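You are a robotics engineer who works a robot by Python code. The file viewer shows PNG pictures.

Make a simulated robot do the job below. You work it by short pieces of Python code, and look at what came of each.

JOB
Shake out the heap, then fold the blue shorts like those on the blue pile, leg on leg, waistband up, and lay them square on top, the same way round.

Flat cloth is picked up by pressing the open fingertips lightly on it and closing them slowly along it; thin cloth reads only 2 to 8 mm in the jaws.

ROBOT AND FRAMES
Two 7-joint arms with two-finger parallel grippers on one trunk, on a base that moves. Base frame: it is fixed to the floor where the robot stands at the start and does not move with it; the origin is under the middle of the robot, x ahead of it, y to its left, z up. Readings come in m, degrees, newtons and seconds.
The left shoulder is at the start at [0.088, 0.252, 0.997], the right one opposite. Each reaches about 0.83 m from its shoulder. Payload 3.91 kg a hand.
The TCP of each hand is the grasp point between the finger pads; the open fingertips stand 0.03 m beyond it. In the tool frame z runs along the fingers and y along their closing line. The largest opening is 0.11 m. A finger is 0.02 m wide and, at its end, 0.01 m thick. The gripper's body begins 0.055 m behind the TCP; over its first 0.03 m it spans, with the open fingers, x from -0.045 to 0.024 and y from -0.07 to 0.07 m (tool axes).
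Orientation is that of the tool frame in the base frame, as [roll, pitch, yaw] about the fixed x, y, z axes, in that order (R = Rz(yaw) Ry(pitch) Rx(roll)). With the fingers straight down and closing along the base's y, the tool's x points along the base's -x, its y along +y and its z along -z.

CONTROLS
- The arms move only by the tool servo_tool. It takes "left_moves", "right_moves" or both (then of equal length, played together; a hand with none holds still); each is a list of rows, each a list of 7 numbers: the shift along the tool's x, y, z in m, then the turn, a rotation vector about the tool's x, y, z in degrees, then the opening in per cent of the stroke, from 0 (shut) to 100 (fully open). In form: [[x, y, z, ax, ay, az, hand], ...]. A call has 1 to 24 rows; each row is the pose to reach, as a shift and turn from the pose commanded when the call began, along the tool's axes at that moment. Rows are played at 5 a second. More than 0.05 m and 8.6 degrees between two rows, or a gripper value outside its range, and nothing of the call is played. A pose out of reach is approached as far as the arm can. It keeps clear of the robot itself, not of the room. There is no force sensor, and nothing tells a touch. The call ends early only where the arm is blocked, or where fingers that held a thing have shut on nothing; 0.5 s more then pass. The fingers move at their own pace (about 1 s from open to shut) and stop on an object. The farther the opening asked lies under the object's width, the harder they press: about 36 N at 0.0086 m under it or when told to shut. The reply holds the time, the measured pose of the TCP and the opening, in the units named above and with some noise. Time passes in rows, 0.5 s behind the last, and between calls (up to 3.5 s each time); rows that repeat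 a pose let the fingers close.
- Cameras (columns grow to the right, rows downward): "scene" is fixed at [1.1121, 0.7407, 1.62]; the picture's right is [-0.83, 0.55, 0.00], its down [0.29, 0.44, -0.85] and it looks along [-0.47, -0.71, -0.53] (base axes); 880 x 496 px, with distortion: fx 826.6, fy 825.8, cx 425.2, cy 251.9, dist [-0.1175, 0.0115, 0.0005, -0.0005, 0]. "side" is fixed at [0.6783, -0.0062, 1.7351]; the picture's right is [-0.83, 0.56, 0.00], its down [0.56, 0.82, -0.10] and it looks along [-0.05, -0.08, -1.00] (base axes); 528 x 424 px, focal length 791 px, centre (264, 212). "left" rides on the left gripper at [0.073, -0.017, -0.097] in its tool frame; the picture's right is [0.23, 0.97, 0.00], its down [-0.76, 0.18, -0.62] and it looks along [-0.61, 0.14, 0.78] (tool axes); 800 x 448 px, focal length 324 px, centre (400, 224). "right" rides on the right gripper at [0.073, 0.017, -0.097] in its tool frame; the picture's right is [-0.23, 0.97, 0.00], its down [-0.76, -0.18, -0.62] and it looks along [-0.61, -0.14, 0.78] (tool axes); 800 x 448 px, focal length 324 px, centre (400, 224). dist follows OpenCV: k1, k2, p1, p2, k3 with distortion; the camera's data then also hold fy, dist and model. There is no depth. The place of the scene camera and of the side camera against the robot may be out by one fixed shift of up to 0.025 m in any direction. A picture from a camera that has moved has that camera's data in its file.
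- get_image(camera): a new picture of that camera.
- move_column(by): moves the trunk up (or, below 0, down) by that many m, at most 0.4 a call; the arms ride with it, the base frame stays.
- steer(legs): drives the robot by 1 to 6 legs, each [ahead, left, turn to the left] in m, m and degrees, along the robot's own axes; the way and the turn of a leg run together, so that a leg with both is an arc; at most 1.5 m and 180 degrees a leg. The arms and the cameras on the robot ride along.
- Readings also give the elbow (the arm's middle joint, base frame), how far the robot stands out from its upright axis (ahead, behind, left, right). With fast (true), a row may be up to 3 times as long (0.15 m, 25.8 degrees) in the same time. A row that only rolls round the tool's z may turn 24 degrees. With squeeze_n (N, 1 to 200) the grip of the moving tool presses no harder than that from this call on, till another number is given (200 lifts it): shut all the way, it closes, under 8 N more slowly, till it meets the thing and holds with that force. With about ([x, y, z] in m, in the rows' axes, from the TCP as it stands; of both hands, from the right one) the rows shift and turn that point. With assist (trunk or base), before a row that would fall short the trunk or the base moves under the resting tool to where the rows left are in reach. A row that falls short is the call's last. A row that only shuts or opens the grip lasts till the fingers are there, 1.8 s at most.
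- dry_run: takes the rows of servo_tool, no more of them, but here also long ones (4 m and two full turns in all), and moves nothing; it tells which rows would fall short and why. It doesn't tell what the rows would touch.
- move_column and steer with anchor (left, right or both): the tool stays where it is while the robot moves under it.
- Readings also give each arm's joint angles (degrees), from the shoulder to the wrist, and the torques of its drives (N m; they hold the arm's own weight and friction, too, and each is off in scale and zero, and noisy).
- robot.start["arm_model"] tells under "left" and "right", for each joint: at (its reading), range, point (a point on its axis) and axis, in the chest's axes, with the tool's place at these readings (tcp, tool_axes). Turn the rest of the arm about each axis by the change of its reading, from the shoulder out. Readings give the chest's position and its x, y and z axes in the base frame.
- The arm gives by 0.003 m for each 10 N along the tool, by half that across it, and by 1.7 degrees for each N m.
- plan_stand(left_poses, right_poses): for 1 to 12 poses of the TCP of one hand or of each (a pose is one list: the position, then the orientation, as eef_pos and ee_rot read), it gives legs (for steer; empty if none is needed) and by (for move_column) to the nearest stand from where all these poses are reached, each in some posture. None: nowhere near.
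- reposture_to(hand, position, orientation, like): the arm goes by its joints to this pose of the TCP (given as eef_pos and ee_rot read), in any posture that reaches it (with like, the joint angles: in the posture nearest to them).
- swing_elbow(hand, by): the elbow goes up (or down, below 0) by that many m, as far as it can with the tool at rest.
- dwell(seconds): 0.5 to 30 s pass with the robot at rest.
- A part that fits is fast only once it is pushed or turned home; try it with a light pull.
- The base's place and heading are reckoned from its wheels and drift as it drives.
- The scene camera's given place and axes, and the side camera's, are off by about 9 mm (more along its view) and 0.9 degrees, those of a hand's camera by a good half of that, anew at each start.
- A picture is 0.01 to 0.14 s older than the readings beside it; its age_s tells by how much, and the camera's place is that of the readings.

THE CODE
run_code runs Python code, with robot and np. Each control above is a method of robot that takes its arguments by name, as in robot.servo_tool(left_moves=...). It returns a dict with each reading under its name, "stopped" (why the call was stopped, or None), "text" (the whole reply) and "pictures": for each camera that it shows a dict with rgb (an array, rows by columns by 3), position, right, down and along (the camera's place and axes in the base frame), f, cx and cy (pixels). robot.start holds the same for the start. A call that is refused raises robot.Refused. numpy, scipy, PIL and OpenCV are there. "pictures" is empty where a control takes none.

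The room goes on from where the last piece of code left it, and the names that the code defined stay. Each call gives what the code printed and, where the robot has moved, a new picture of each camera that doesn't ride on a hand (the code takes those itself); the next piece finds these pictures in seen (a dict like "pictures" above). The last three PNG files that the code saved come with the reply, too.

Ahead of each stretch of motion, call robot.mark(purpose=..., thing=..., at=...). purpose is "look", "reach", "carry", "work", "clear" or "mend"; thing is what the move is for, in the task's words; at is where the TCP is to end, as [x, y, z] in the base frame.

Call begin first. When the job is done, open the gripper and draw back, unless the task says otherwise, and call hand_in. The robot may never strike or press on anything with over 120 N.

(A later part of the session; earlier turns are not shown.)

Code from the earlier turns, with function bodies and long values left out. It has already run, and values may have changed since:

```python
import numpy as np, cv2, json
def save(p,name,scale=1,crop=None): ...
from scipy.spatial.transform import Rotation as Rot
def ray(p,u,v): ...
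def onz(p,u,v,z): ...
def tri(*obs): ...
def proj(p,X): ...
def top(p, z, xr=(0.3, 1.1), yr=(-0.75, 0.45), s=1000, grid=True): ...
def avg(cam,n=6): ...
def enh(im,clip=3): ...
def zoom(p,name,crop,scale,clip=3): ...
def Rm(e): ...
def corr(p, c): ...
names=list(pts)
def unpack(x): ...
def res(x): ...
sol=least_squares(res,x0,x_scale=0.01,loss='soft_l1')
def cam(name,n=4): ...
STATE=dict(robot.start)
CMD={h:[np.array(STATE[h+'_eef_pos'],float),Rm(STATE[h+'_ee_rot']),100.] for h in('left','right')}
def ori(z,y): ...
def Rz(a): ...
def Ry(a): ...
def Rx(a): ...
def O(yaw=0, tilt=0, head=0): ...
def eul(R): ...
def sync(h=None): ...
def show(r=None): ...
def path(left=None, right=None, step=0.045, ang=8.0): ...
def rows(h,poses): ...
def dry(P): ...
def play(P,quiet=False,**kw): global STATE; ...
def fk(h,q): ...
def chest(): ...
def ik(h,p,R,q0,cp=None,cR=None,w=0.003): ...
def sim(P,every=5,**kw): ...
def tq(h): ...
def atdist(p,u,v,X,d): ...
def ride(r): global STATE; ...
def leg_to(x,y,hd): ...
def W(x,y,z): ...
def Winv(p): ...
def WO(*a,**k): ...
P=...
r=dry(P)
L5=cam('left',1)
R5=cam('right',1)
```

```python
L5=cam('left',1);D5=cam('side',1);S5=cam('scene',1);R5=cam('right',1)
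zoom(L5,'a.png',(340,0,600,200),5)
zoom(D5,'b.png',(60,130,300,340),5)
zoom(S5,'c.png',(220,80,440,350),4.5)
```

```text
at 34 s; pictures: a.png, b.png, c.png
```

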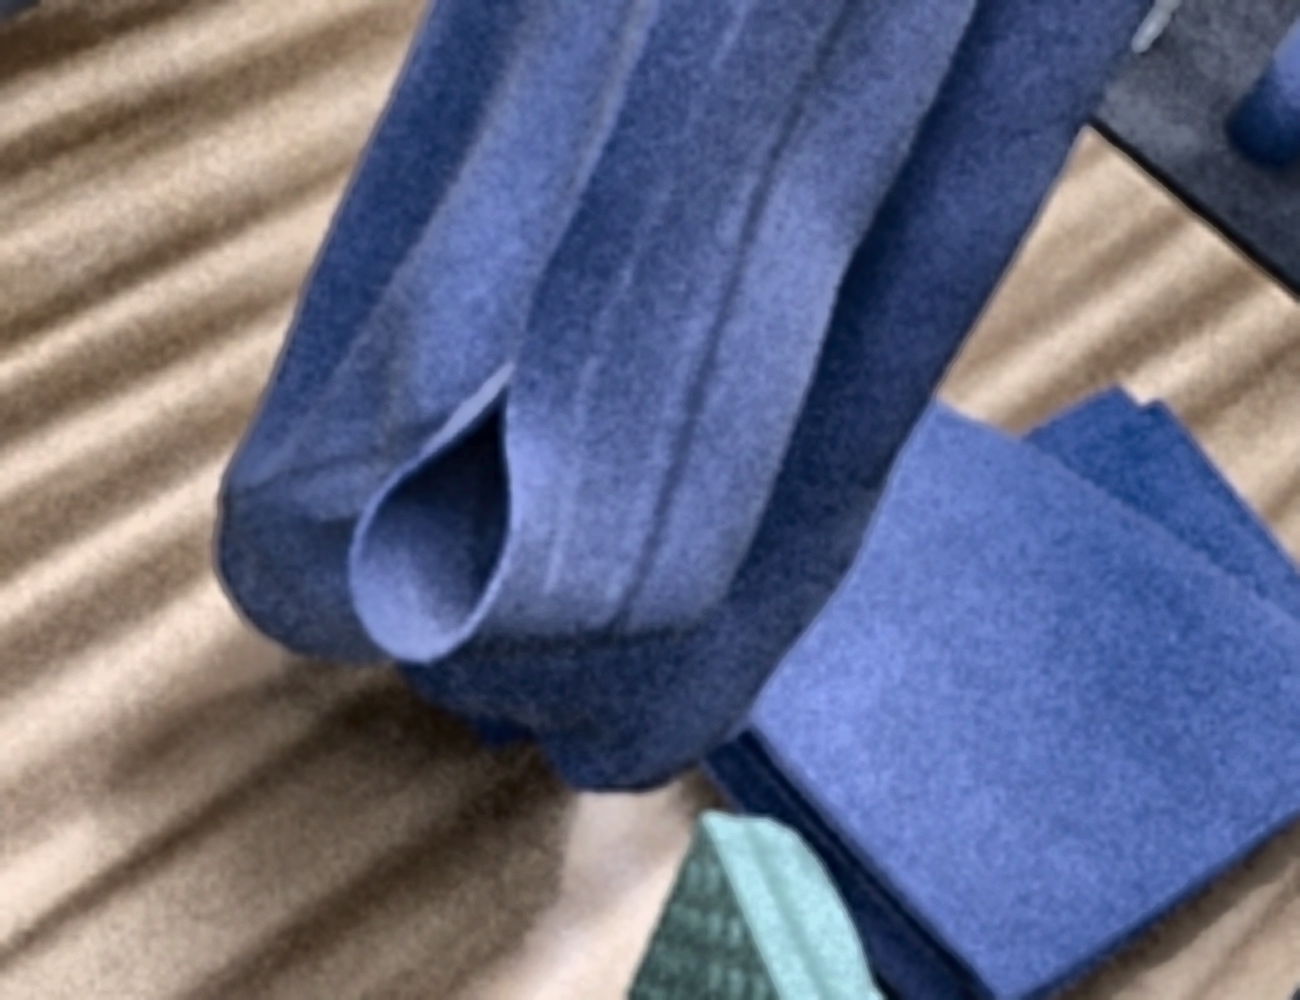

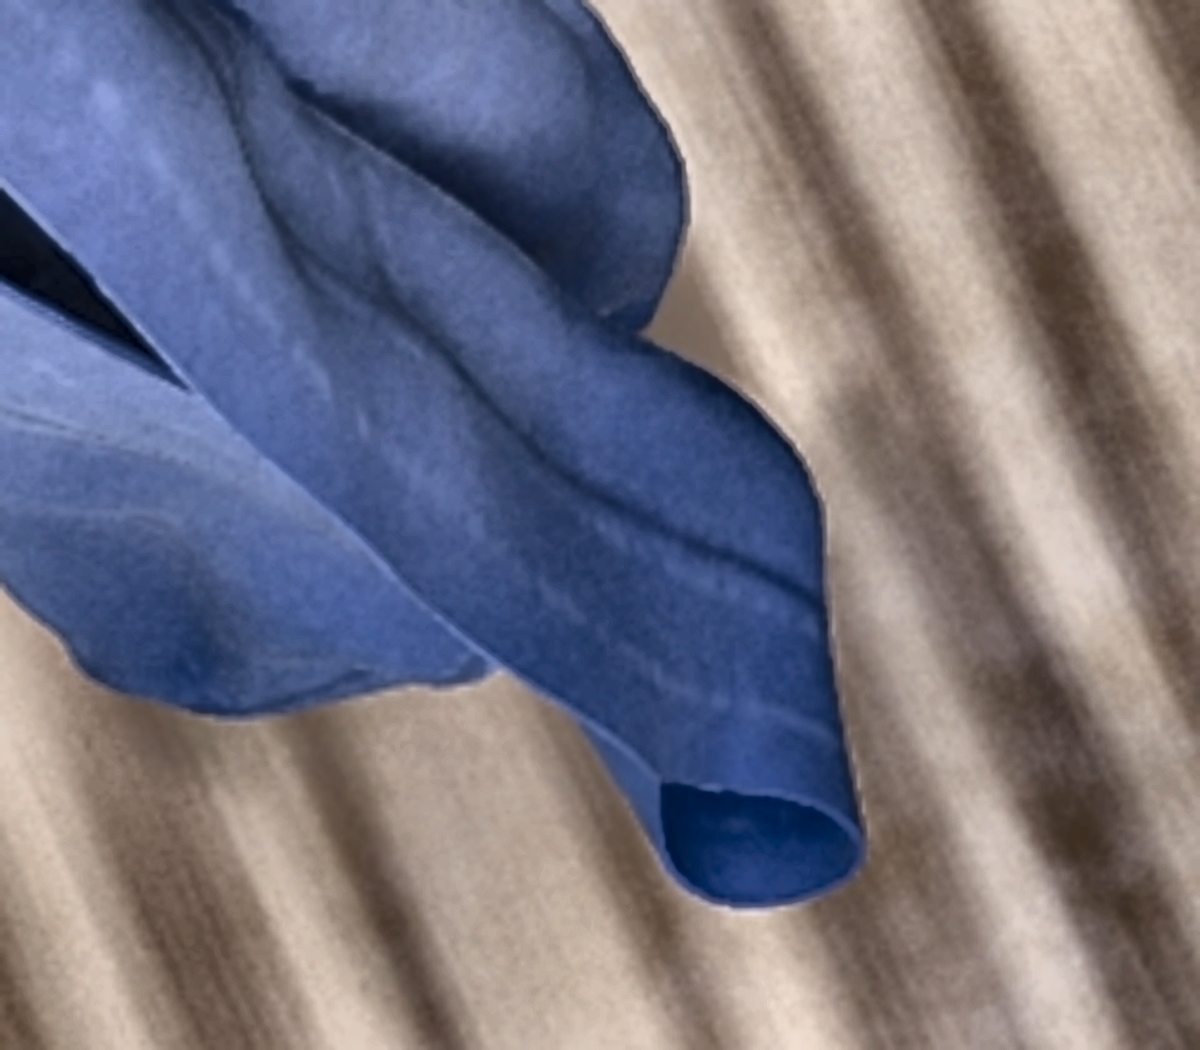

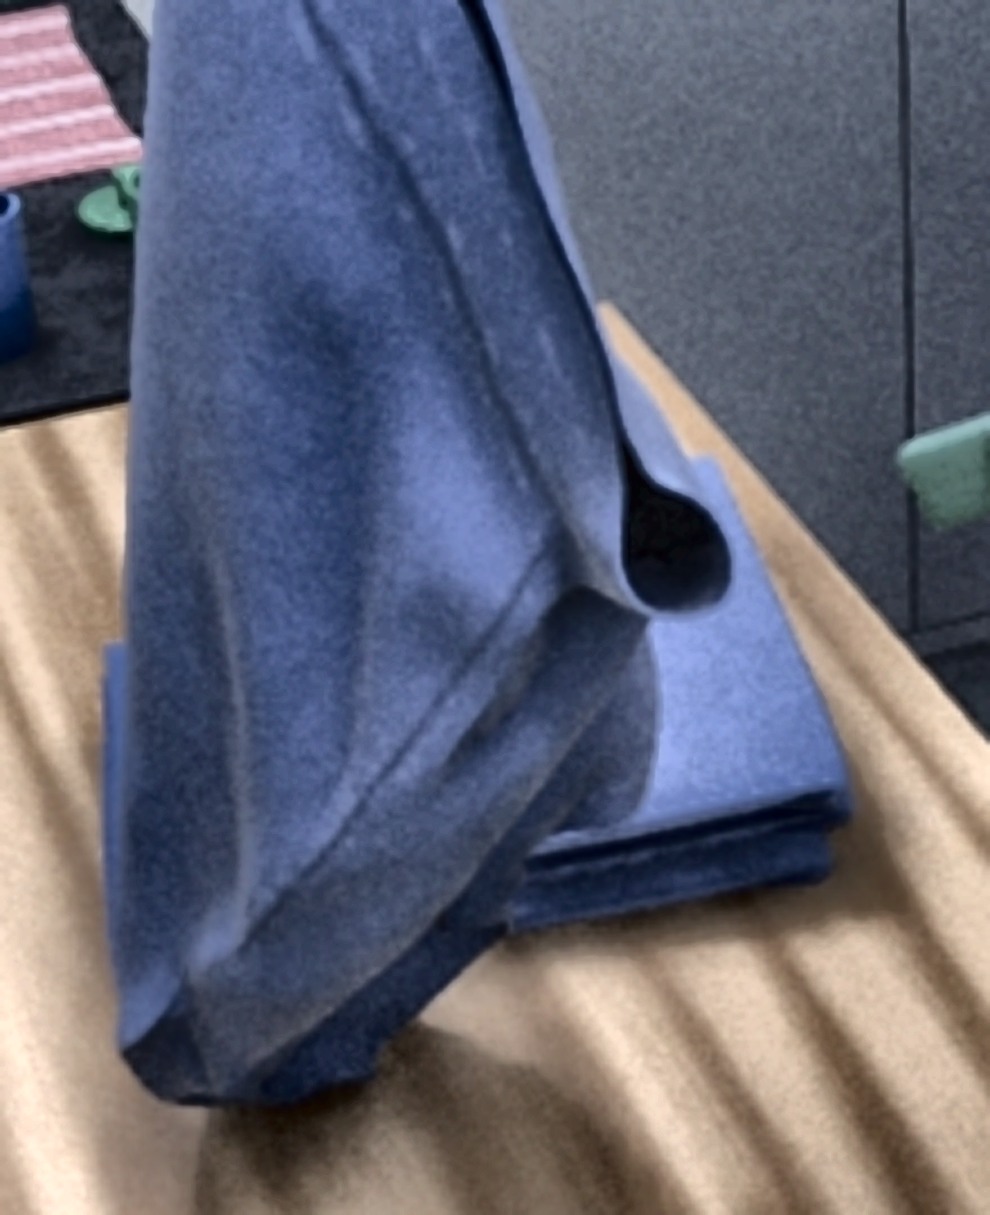

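```python
LM={n:X for n,X in zip(names,P_)} if False else dict(zip(names,unpack(sol.x)[4]))
LM['tr']=np.array([0.3447,-0.7625,0.79])
obs=[(L5,'tr',(1062/1.6,183/1.6)),(L5,'pnr',(997/1.6,232/1.6)),(L5,'leg2',(340+1117/5,387/5)),(L5,'leg1',(340+1162/5,402/5)),
     (R5,'pfl',(770/1.5,106/1.5)),(R5,'pnr',(1075/1.5,226/1.5)),(R5,'pnl',(838/1.5,293/1.5)),(R5,'leg2',(1048/1.5,58/1.5)),(R5,'leg1',(1069/1.5,63/1.5))]
for p,n,uv in obs: print(n,(onz(p,*uv,LM[n][2])-LM[n]).round(4))
Rl=Rm(STATE['left_ee_rot']);pl=np.array(STATE['left_eef_pos'])
for s in(-1,1):
    for xx in(-.01,.01): X=pl+Rl@[xx,s*0.033,0.03];print(s,xx,proj(S5,X).round(1),proj(D5,X).round(1))
zoom(S5,'a.png',(410,120,510,210),8);zoom(D5,'b.png',(340,330,440,420),8)
print('junction',tri((L5,340+510/5,368/5),(D5,60+660/5,130+780/5),(S5,220+625/4.5,80+440/4.5)))
print('bottom',tri((L5,340+425/5,660/5),(D5,60+790/5,130+905/5),(S5,220+680/4.5,80+610/4.5)))
print('centre',tri((L5,340+430/5,550/5),(D5,60+762/5,130+848/5),(S5,220+678/4.5,80+545/4.5)))
print('band line at bottom',tri((L5,340+615/5,635/5),(D5,60+828/5,130+615/5)))
```

```text
tr [-0.0152  0.0145  0.    ]
pnr [-0.0146  0.0148  0.    ]
leg2 [-0.0174  0.013   0.    ]
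leg1 [-0.0195  0.0124  0.    ]
pfl [-0.001  -0.0135  0.    ]
pnr [-0.0081 -0.0121  0.    ]
pnl [ 0.002  -0.0174  0.    ]
leg2 [-0.0099 -0.0146  0.    ]
leg1 [-0.011  -0.0154  0.    ]
-1 -0.01 [436.5 191.7] [323.4 444.6]
-1 0.01 [428.1 175.2] [311.6 442.6]
1 -0.01 [463.6 166.4] [366.4 355.1]
1 0.01 [455.8 150.7] [356.2 350.2]
junction (array([ 0.7067, -0.0474,  1.1323]), [0.007, 0.0042, 0.0051])
bottom (array([ 0.7009, -0.025 ,  1.0904]), [0.0122, 0.008, 0.0075])
centre (array([ 0.7018, -0.031 ,  1.1075]), [0.0055, 0.0034, 0.0038])
band line at bottom (array([ 0.6716, -0.0548,  1.0884]), [0.0046, 0.0046])
at 34 s; pictures: a.png, b.png
```

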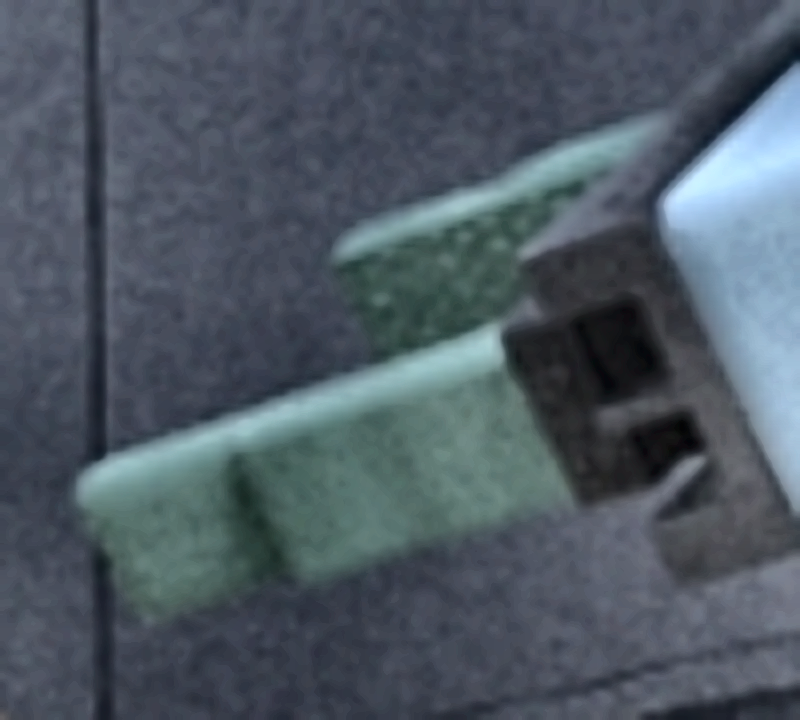

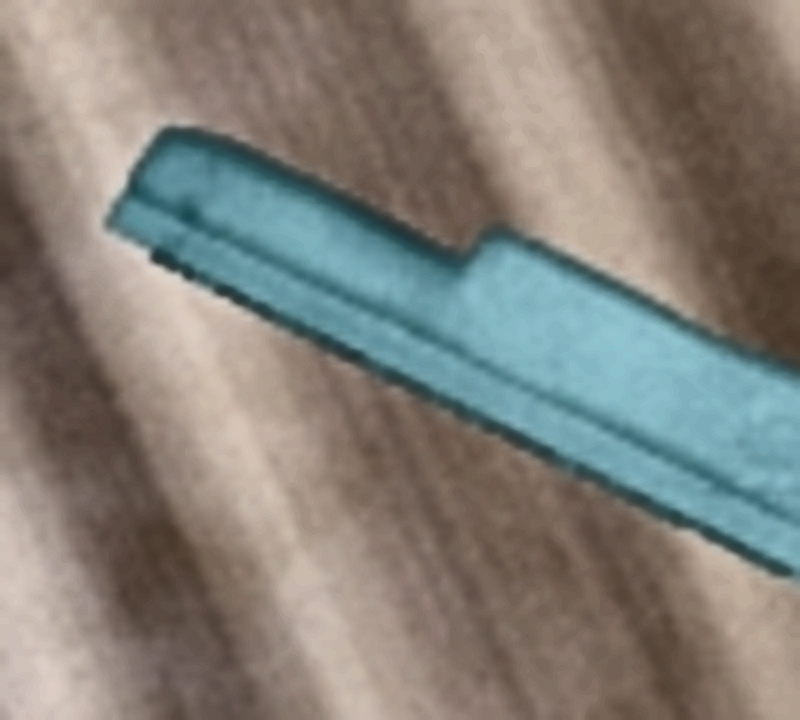

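```python
B=np.array([0.697,-0.033,1.107])
RB=O(180-108,66,-108)
print(RB.round(2))
P=path(left=[(B-RB[:,2]*0.085,RB,72)])
sim(P)
robot.mark(purpose='reach',thing='second waistband corner of the blue shorts',at=B.tolist())
play(P)
L6=cam('left',1);D6=cam('side',1);S6=cam('scene',1)
im=enh(L6['rgb']).copy()
Rl=Rm(STATE['left_ee_rot']);pl=np.array(STATE['left_eef_pos'])
for d in np.arange(0,0.14,0.02): cv2.circle(im,tuple(proj(L6,pl+Rl[:,2]*d).round().astype(int).tolist()),2,(255,255,0),-1)
cv2.circle(im,tuple(proj(L6,B).round().astype(int).tolist()),3,(255,0,0),-1)
save(im,'a.png',1.6)
```

```text
[[-0.13 -0.95 -0.28]
 [-0.39  0.31 -0.87]
 [ 0.91  0.   -0.41]]
left 4 [0.71  0.05  1.151] [108.  51. -82. 100. -44.  47. -52.] 0.0 0.0
left 5 [0.721 0.041 1.142] [104.  46. -79.  91. -39.  56. -62.] 0.0 0.0
t 35.8 stopped None base [0.184, 0.0839, -15.7] chest [0.2072, 0.0787, 1.2066]
  left [0.7196, 0.0418, 1.1434] [-179.9, -66.1, -107.9] w 0.079 err [-0.0014  0.0009  0.0018] q [106.8, 46.0, -82.5, 91.0, -36.4, 54.8, -63.7]
  right [0.7013, -0.1754, 1.4418] [-172.1, -27.1, -32.6] w 0.0031 err [-0.0018  0.0008  0.0018] q [145.6, 7.1, -70.7, 45.0, -98.9, 109.8, 52.7]
at 36 s; pictures: scene, side, a.png
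```

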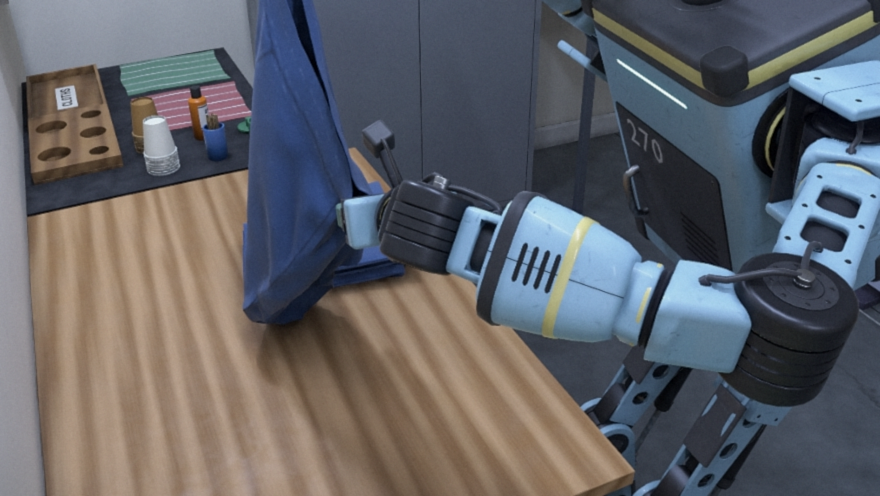

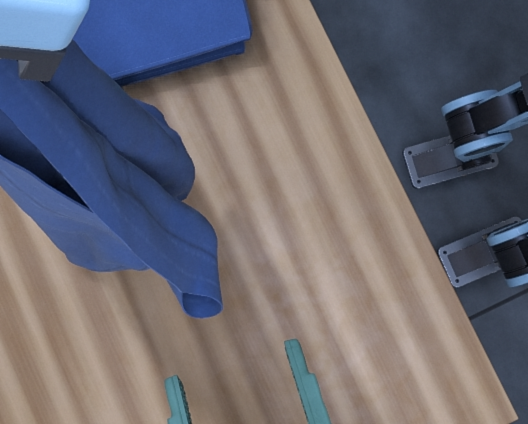

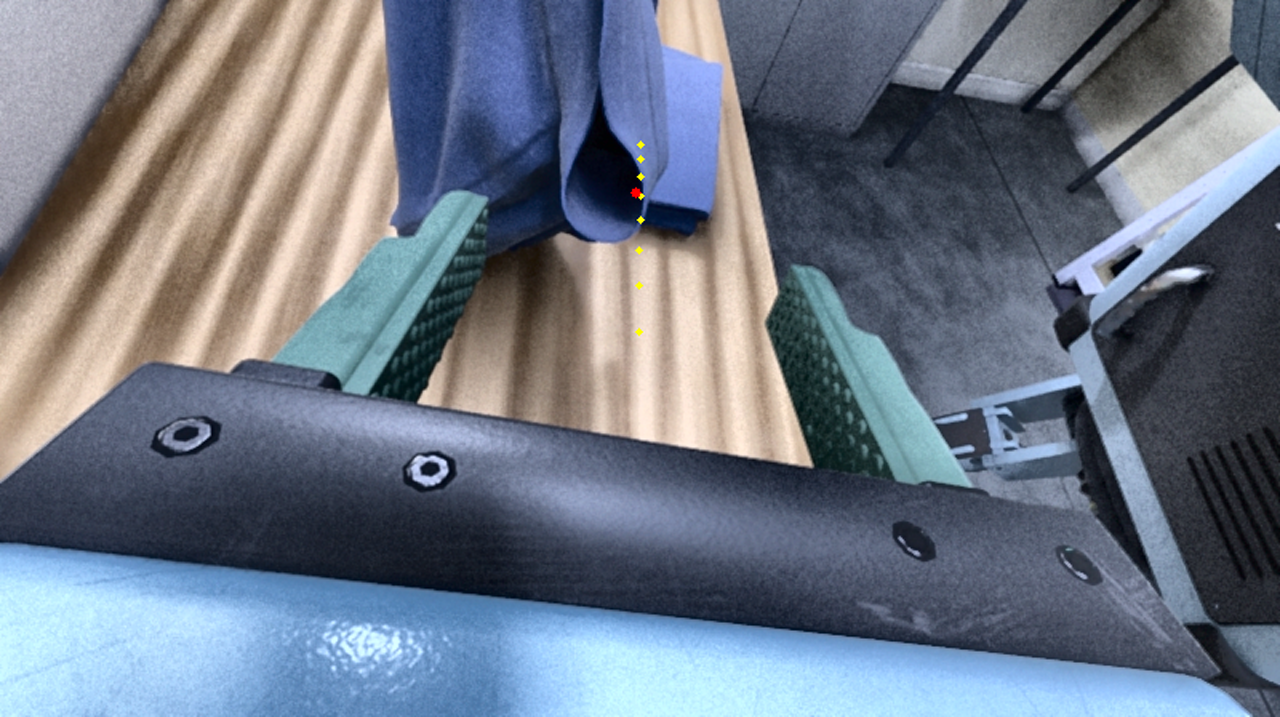

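```python
L6=cam('left',1);D6=cam('side',1)
zoom(L6,'a.png',(280,20,480,180),6);zoom(D6,'b.png',(140,220,320,400),5)
```

```text
at 37 s; pictures: a.png, b.png
```

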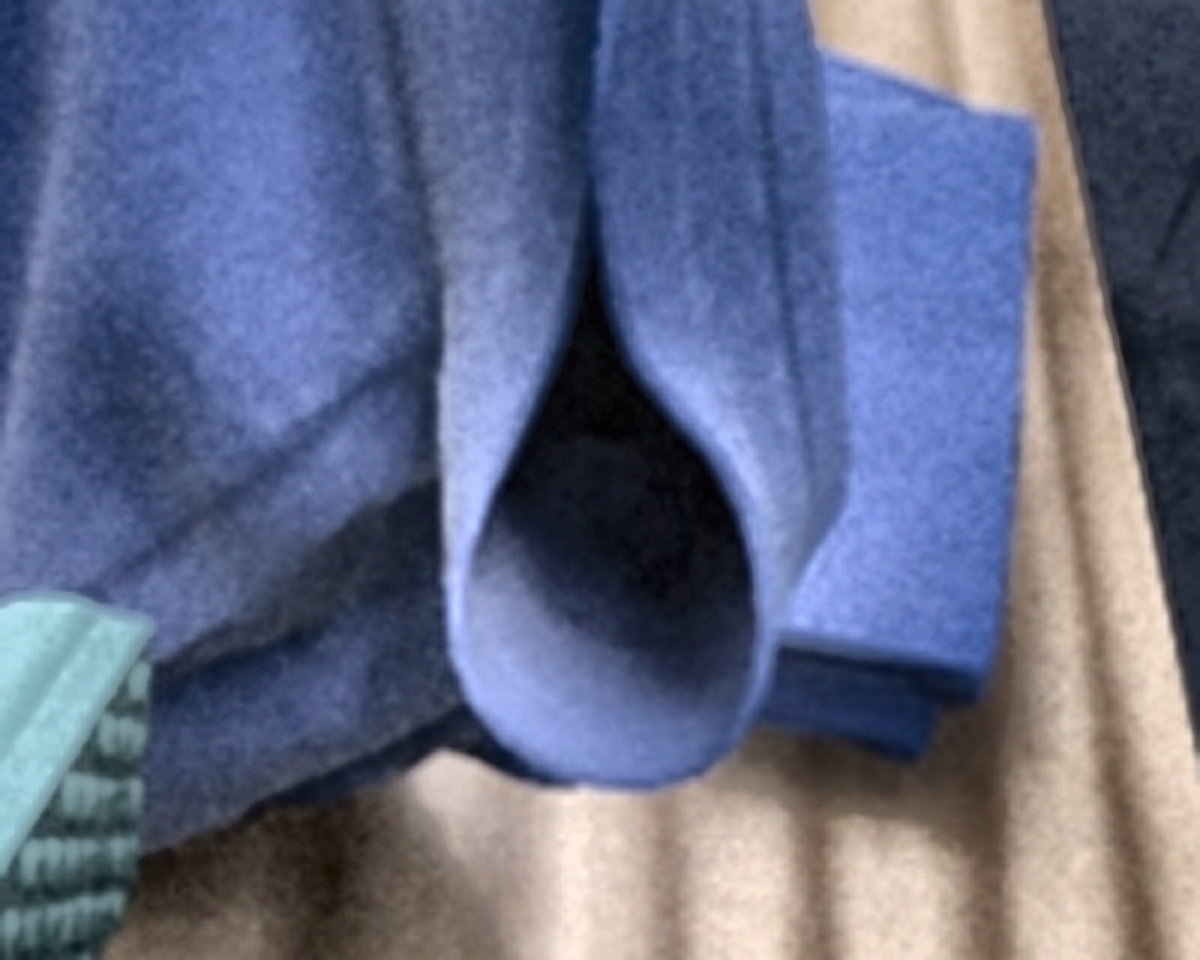

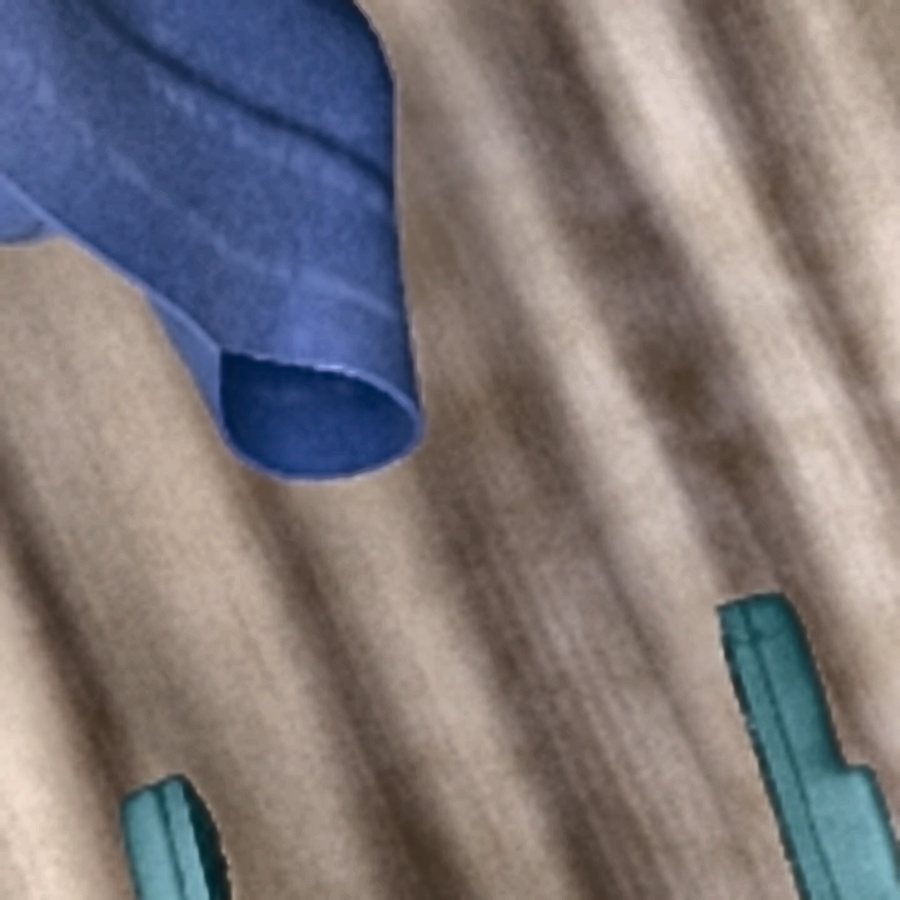

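```python
pred=np.mean([proj(D6,pl+Rl@[.01,s*0.0395,.03]) for s in(-1,1)],0);seenp=np.mean([(140+720/5,220+607/5),(140+183/5,220+778/5)],0)
off=seenp-pred;print(off)
C,e=tri((L6,280+610/6,20+625/6),(D6,140+322/5-off[0],220+432/5-off[1]));print(C,e,Rl.T@(C-pl))
Cb,e=tri((L6,280+615/6,20+785/6),(D6,140+325/5-off[0],220+478/5-off[1]));print(Cb,e,Rl.T@(Cb-pl))
```

```text
[-4.34016165  7.49581248]
[ 0.7067 -0.031   1.1062] [0.0, 0.0] [-0.00433728 -0.00995681  0.08204962]
[ 0.7083 -0.0239  1.0935] [0.0029, 0.0029] [-0.01888481 -0.00929971  0.08056717]
at 37 s; pictures: none, as the robot has not moved
```

```python
tgt=CMD['left'][0]+CMD['left'][1]@np.array([-0.005,-0.010,0.087])
mid=CMD['left'][0]+CMD['left'][1]@np.array([-0.005,-0.010,0.035])
robot.mark(purpose='reach',thing='second waistband corner of the blue shorts',at=tgt.tolist())
play(path(left=[(mid,None,70,1),(tgt,None,66,2),(None,None,0,5),(None,None,0,1)]))
L7=cam('left',1);save(enh(L7['rgb']),'a.png',1.6)
```

```text
t 42.1 stopped None base [0.1841, 0.0839, -15.7] chest [0.2078, 0.0782, 1.206]
  left [0.7057, -0.0357, 1.1027] [-178.9, -66.1, -109.0] w 0.0032 err [-0.0009  0.0002  0.0011] q [104.7, 36.0, -86.0, 88.4, -39.5, 46.0, -63.5]
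  right [0.7017, -0.1758, 1.4411] [-172.1, -27.0, -32.6] w 0.0031 err [-0.0014  0.0004  0.0011] q [145.7, 7.1, -70.6, 45.0, -98.9, 109.8, 52.7]
at 42 s; pictures: scene, side, a.png
```

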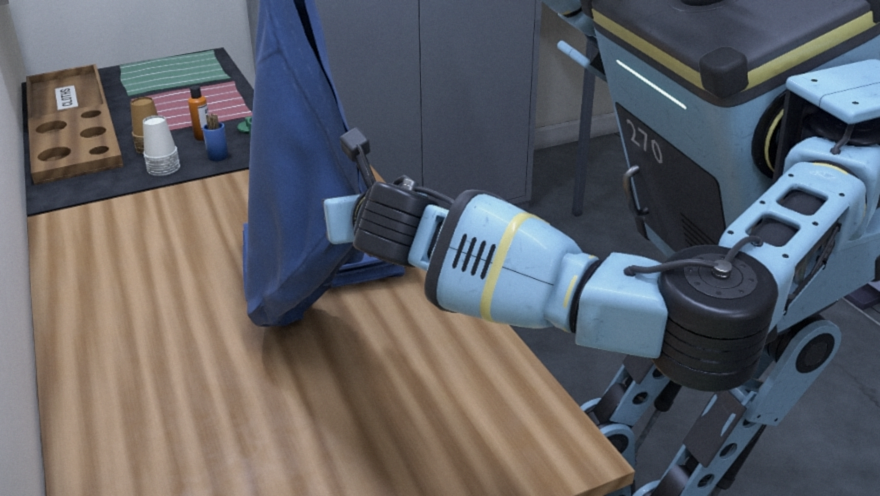

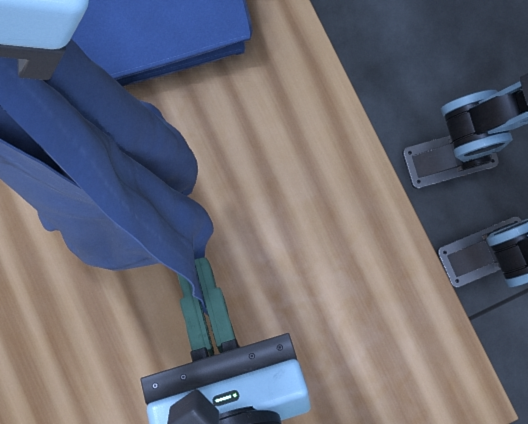

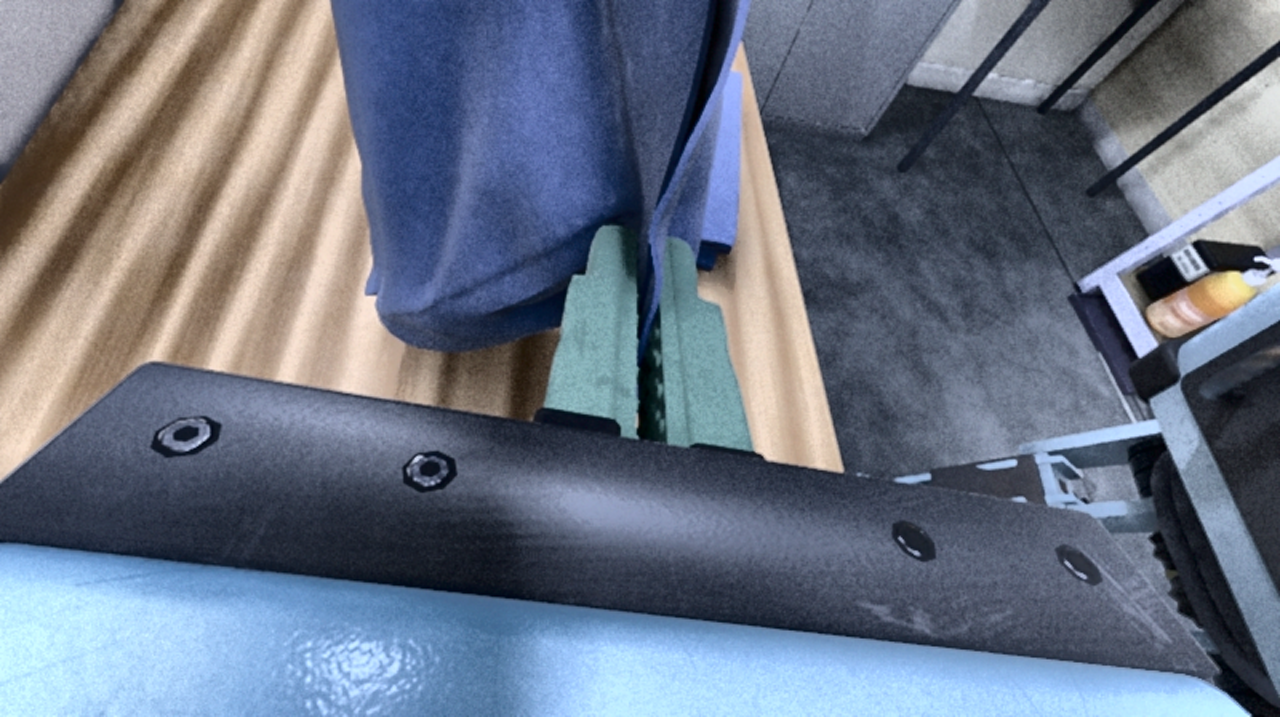

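```python
GO={'left':0.015,'right':0.025}
def gp(h): return CMD[h][0]+CMD[h][1][:,2]*GO[h]
def tcp(h,g,R): return np.array(g)-R[:,2]*GO[h]
def slerp(A,B,f): return A@Rot.from_rotvec(Rot.from_matrix(A.T@B).as_rotvec()*f).as_matrix()
def ease(n): t=np.arange(1,n+1)/n;return 0.5*t+0.5*(3*t*t-2*t**3)
def check(P):
    for h in P:
        seq=[CMD[h]]+P[h]
        print(h,'max step',max(np.linalg.norm(a[0]-b[0]) for a,b in zip(seq,seq[1:])).round(3),max(np.degrees(Rot.from_matrix(a[1].T@b[1]).magnitude()) for a,b in zip(seq,seq[1:])).round(1))
gl,gr=gp('left'),gp('right');print(np.linalg.norm(gl-gr))
m0=(gl+gr)/2;d0=(gl-gr)/np.linalg.norm(gl-gr);m1=W(0.60,0.03,1.40);d1=W(0,1,0)-W(0,0,0)
RL1,RR1=WO(90,50),WO(-90,50)
P={'left':[],'right':[]}
for f in ease(18):
    d=d0*(1-f)+d1*f;d/=np.linalg.norm(d);Ld=0.348-0.03*np.sin(np.pi*f);m=m0+(m1-m0)*f
    a,b=slerp(CMD['left'][1],RL1,f),slerp(CMD['right'][1],RR1,f)
    P['left'].append([tcp('left',m+d*Ld/2,a),a,0]);P['right'].append([tcp('right',m-d*Ld/2,b),b,0])
check(P);sim(P)
robot.mark(purpose='work',thing='blue shorts, spread by the waistband',at=P['left'][-1][0].tolist())
play(P)
L7=cam('left',1);R7=cam('right',1);save(enh(L7['rgb']),'a.png',1.4);save(enh(R7['rgb']),'b.png',1.4)
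```

```text
0.3480216788262172
left max step 0.026 5.7
right max step 0.004 7.4
left 4 [0.73  0.009 1.166] [122.  41. -94.  94. -53.  47. -49.] 0.0 0.0
left 9 [0.765 0.068 1.273] [ 143.   42. -100.   93.  -69.   60.  -38.] 0.0 0.0
left 14 [0.795 0.109 1.373] [ 157.   36. -105.   86.  -82.   71.  -39.] 0.0 0.0
left 17 [0.806 0.121 1.41 ] [ 160.   33. -107.   82.  -87.   73.  -41.] 0.0 0.0
right 4 [ 0.703 -0.19   1.444] [ 146.    9.  -74.   50. -101.  108.   29.] 0.0 0.0
right 9 [ 0.701 -0.208  1.434] [ 145.   17.  -76.   65. -104.  103.    1.] 0.0 0.0
right 14 [ 0.702 -0.213  1.42 ] [ 143.   24.  -77.   77. -106.   95.  -26.] 0.0 0.0
right 17 [ 0.704 -0.212  1.416] [ 143.   26.  -78.   80. -106.   92.  -38.] 0.0 0.0
t 46.3 stopped None base [0.1841, 0.0839, -15.7] chest [0.2077, 0.0782, 1.2061]
  left [0.8027, 0.1193, 1.4112] [-129.7, 0.1, -105.7] w 0.0032 err [-0.0032 -0.0017  0.0016] q [154.1, 33.5, -96.9, 82.6, -93.6, 79.4, -40.4]
  right [0.7033, -0.2083, 1.417] [129.6, -0.3, 74.9] w 0.0031 err [-0.001   0.0036  0.0009] q [142.7, 25.8, -77.4, 80.4, -105.7, 91.6, -37.6]
at 46 s; pictures: scene, side, a.png, b.png
```

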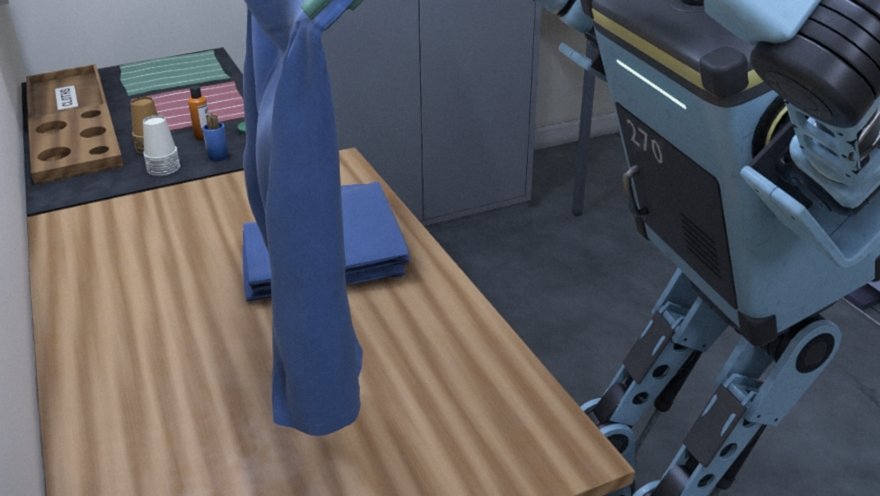

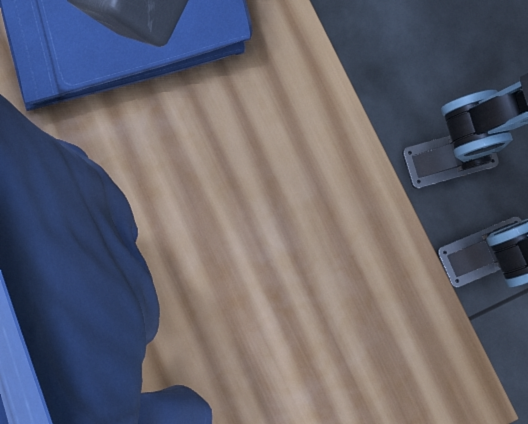

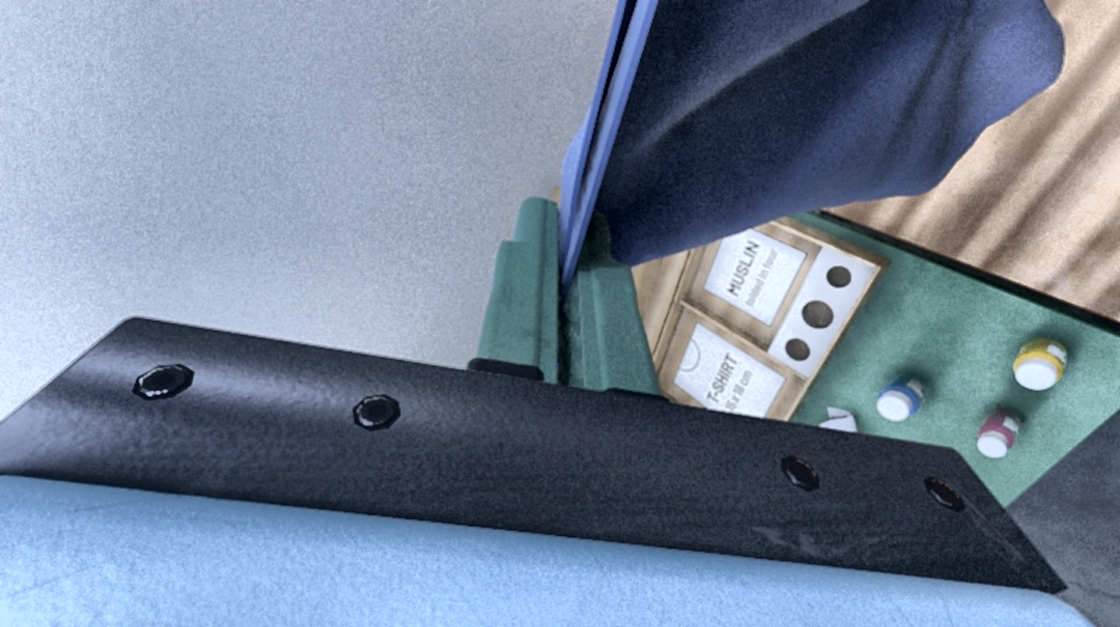

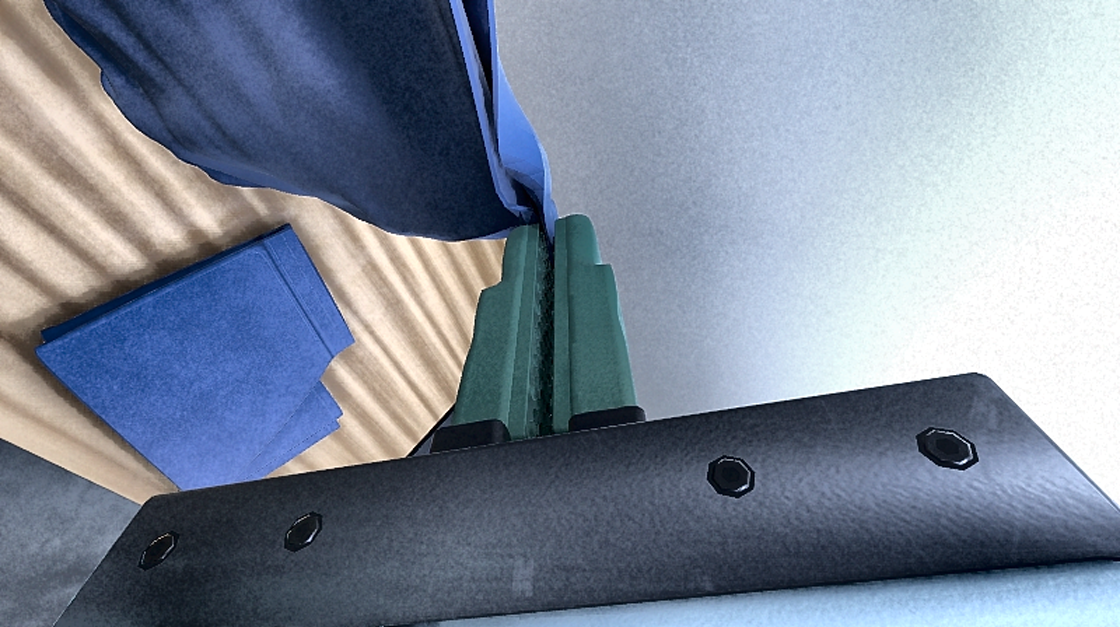

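```python
def two(x,y,z,L=0.338,tilt=50,g=0,yaw=0):
    hd=STATE['robot x, y, heading'][2]+yaw;m=W(x,y,z);d=Rz(hd)@np.array([0,1,0]);a,b=Rz(yaw)@WO(90,tilt),Rz(yaw)@WO(-90,tilt)
    return [tcp('left',m+d*L/2,a),a,g],[tcp('right',m-d*L/2,b),b,g]
def twoP(seq):
    P={'left':[],'right':[]}
    for s in seq:
        a,b=two(*s[:3],**(s[3] if len(s)>3 else {}));P['left'].append(a);P['right'].append(b)
    return P
up=(0.585,0.03,1.465,dict(tilt=58));dn=(0.625,0.03,1.355,dict(tilt=44))
P=twoP([(0.595,0.03,1.43,dict(tilt=54)),up,up,dn,dn,up,up,dn,dn,up,up,dn,dn,(0.62,0.03,1.365,dict(tilt=48)),(0.62,0.03,1.37)])
check(P)
robot.mark(purpose='work',thing='blue shorts, shake out',at=P['left'][-1][0].tolist())
play(P,fast=True)
L7=cam('left',1);R7=cam('right',1);save(enh(L7['rgb']),'a.png',1.4);save(enh(R7['rgb']),'b.png',1.4)
```

```text
left max step 0.115 14.0
right max step 0.114 14.0
t 49.9 stopped None base [0.1841, 0.0838, -15.7] chest [0.2072, 0.0785, 1.2068]
  left [0.8218, 0.111, 1.3818] [-129.6, 0.2, -105.6] w 0.0032 err [-0.002   0.0002  0.0022] q [145.4, 33.7, -90.0, 83.2, -101.2, 80.9, -39.6]
  right [0.7234, -0.2118, 1.3881] [129.9, -0.1, 74.3] w 0.0031 err [-0.0015  0.0007  0.002 ] q [138.9, 25.5, -78.0, 80.8, -108.8, 89.6, -36.7]
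at 50 s; pictures: scene, side, a.png, b.png
```

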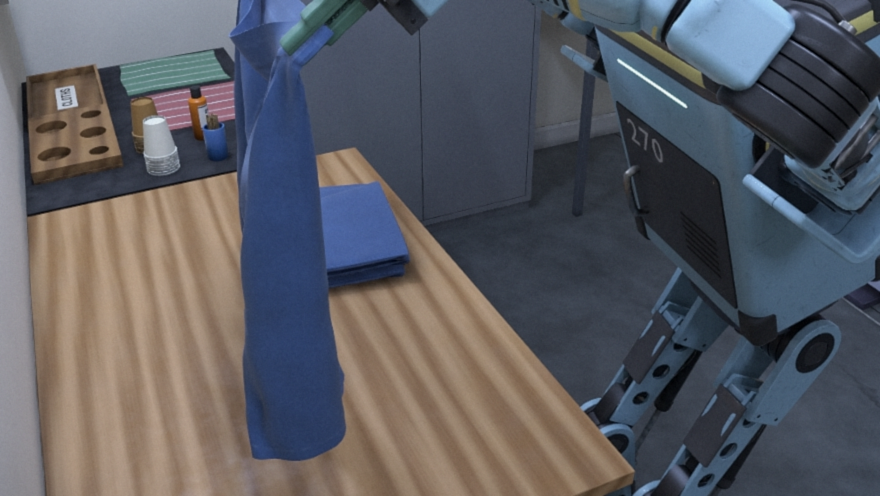

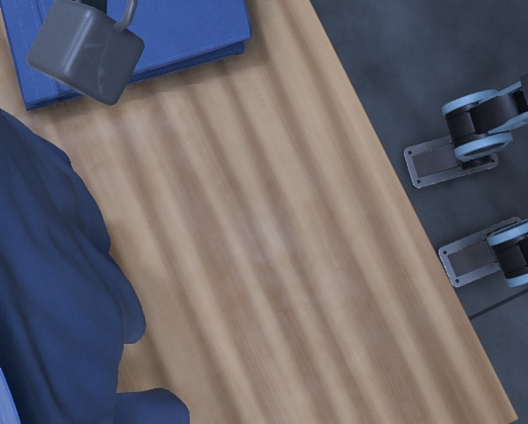

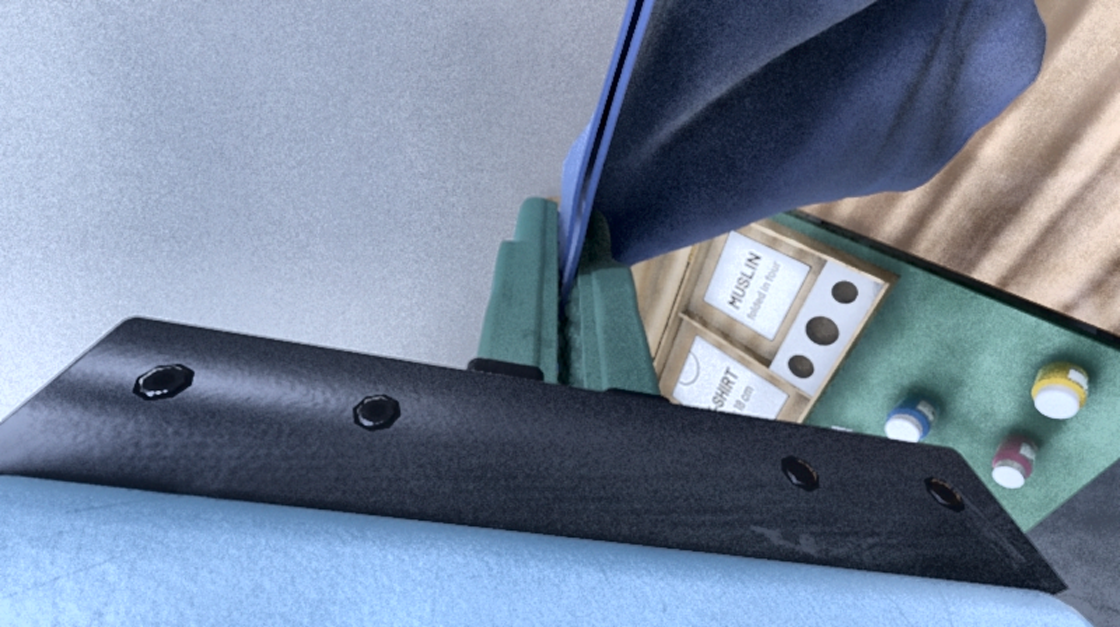

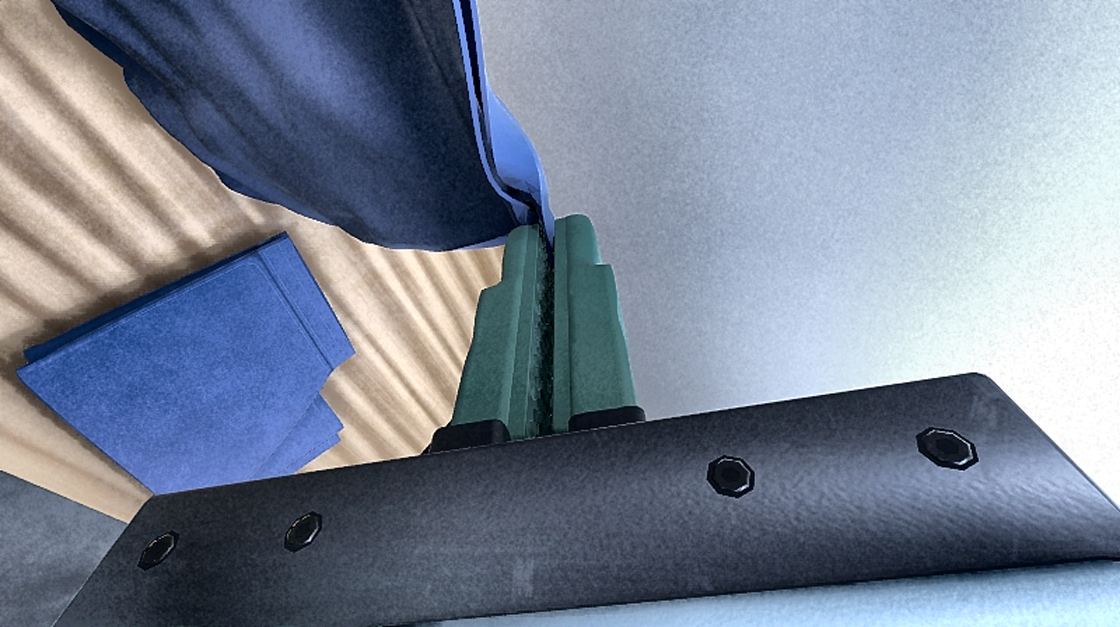

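```python
S8=cam('scene',2);D8=cam('side',2);L8=cam('left',2);R8=cam('right',2)
zoom(S8,'a.png',(180,0,420,480),2.4,clip=4)
zoom(D8,'b.png',(0,80,260,424),3,clip=5)
zoom(L8,'c.png',(380,0,800,220),3,clip=5)
for x,z,t in[(0.80,1.27,75),(0.82,1.27,80),(0.84,1.27,88),(0.34,0.815,20),(0.34,0.815,35),(0.36,0.815,45)]:
    a,b=two(x,0.03,z,tilt=t)
    print(x,z,t,[(lambda r:(r[0].round(),round(r[1],3),round(r[2],1)))(ik(h,c[0],c[1],np.array(STATE[h+'_joint angles'],float))) for h,c in(('left',a),('right',b))])
```

```text
0.8 1.27 75 [(array([ 125.,   25.,  -95.,   64., -138.,   44.,  -27.]), np.float64(0.0), np.float64(0.0)), (array([ 121.,   19.,  -87.,   64., -144.,   52.,  -27.]), np.float64(0.0), np.float64(0.0))]
0.82 1.27 80 [(array([ 122.,   23.,  -94.,   59., -146.,   39.,  -23.]), np.float64(0.0), np.float64(0.0)), (array([ 119.,   17.,  -87.,   59., -151.,   46.,  -23.]), np.float64(0.0), np.float64(0.0))]
0.84 1.27 88 [(array([ 119.,   20.,  -94.,   53., -162.,   33.,  -11.]), np.float64(0.0), np.float64(0.0)), (array([ 121.,   15.,  -99.,   54., -162.,   39.,   -6.]), np.float64(0.0), np.float64(0.0))]
0.34 0.815 20 [(array([  91.,   50., -115.,  135., -147.,   75.,    9.]), np.float64(0.0), np.float64(0.0)), (array([  85.,   40., -106.,  133., -145.,   85.,   11.]), np.float64(0.0), np.float64(0.0))]
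0.34 0.815 35 [(array([ 110.,   30., -145.,  137., -162.,   78.,   43.]), np.float64(0.005), np.float64(3.3)), (array([ 100.,   28., -132.,  136., -162.,   87.,   38.]), np.float64(0.0), np.float64(0.0))]
0.36 0.815 45 [(array([ 109.,   24., -145.,  134., -162.,   86.,   48.]), np.float64(0.013), np.float64(8.2)), (array([ 108.,   12., -145.,  133., -162.,   91.,   56.]), np.float64(0.004), np.float64(2.4))]
at 54 s; pictures: a.png, b.png, c.png
```

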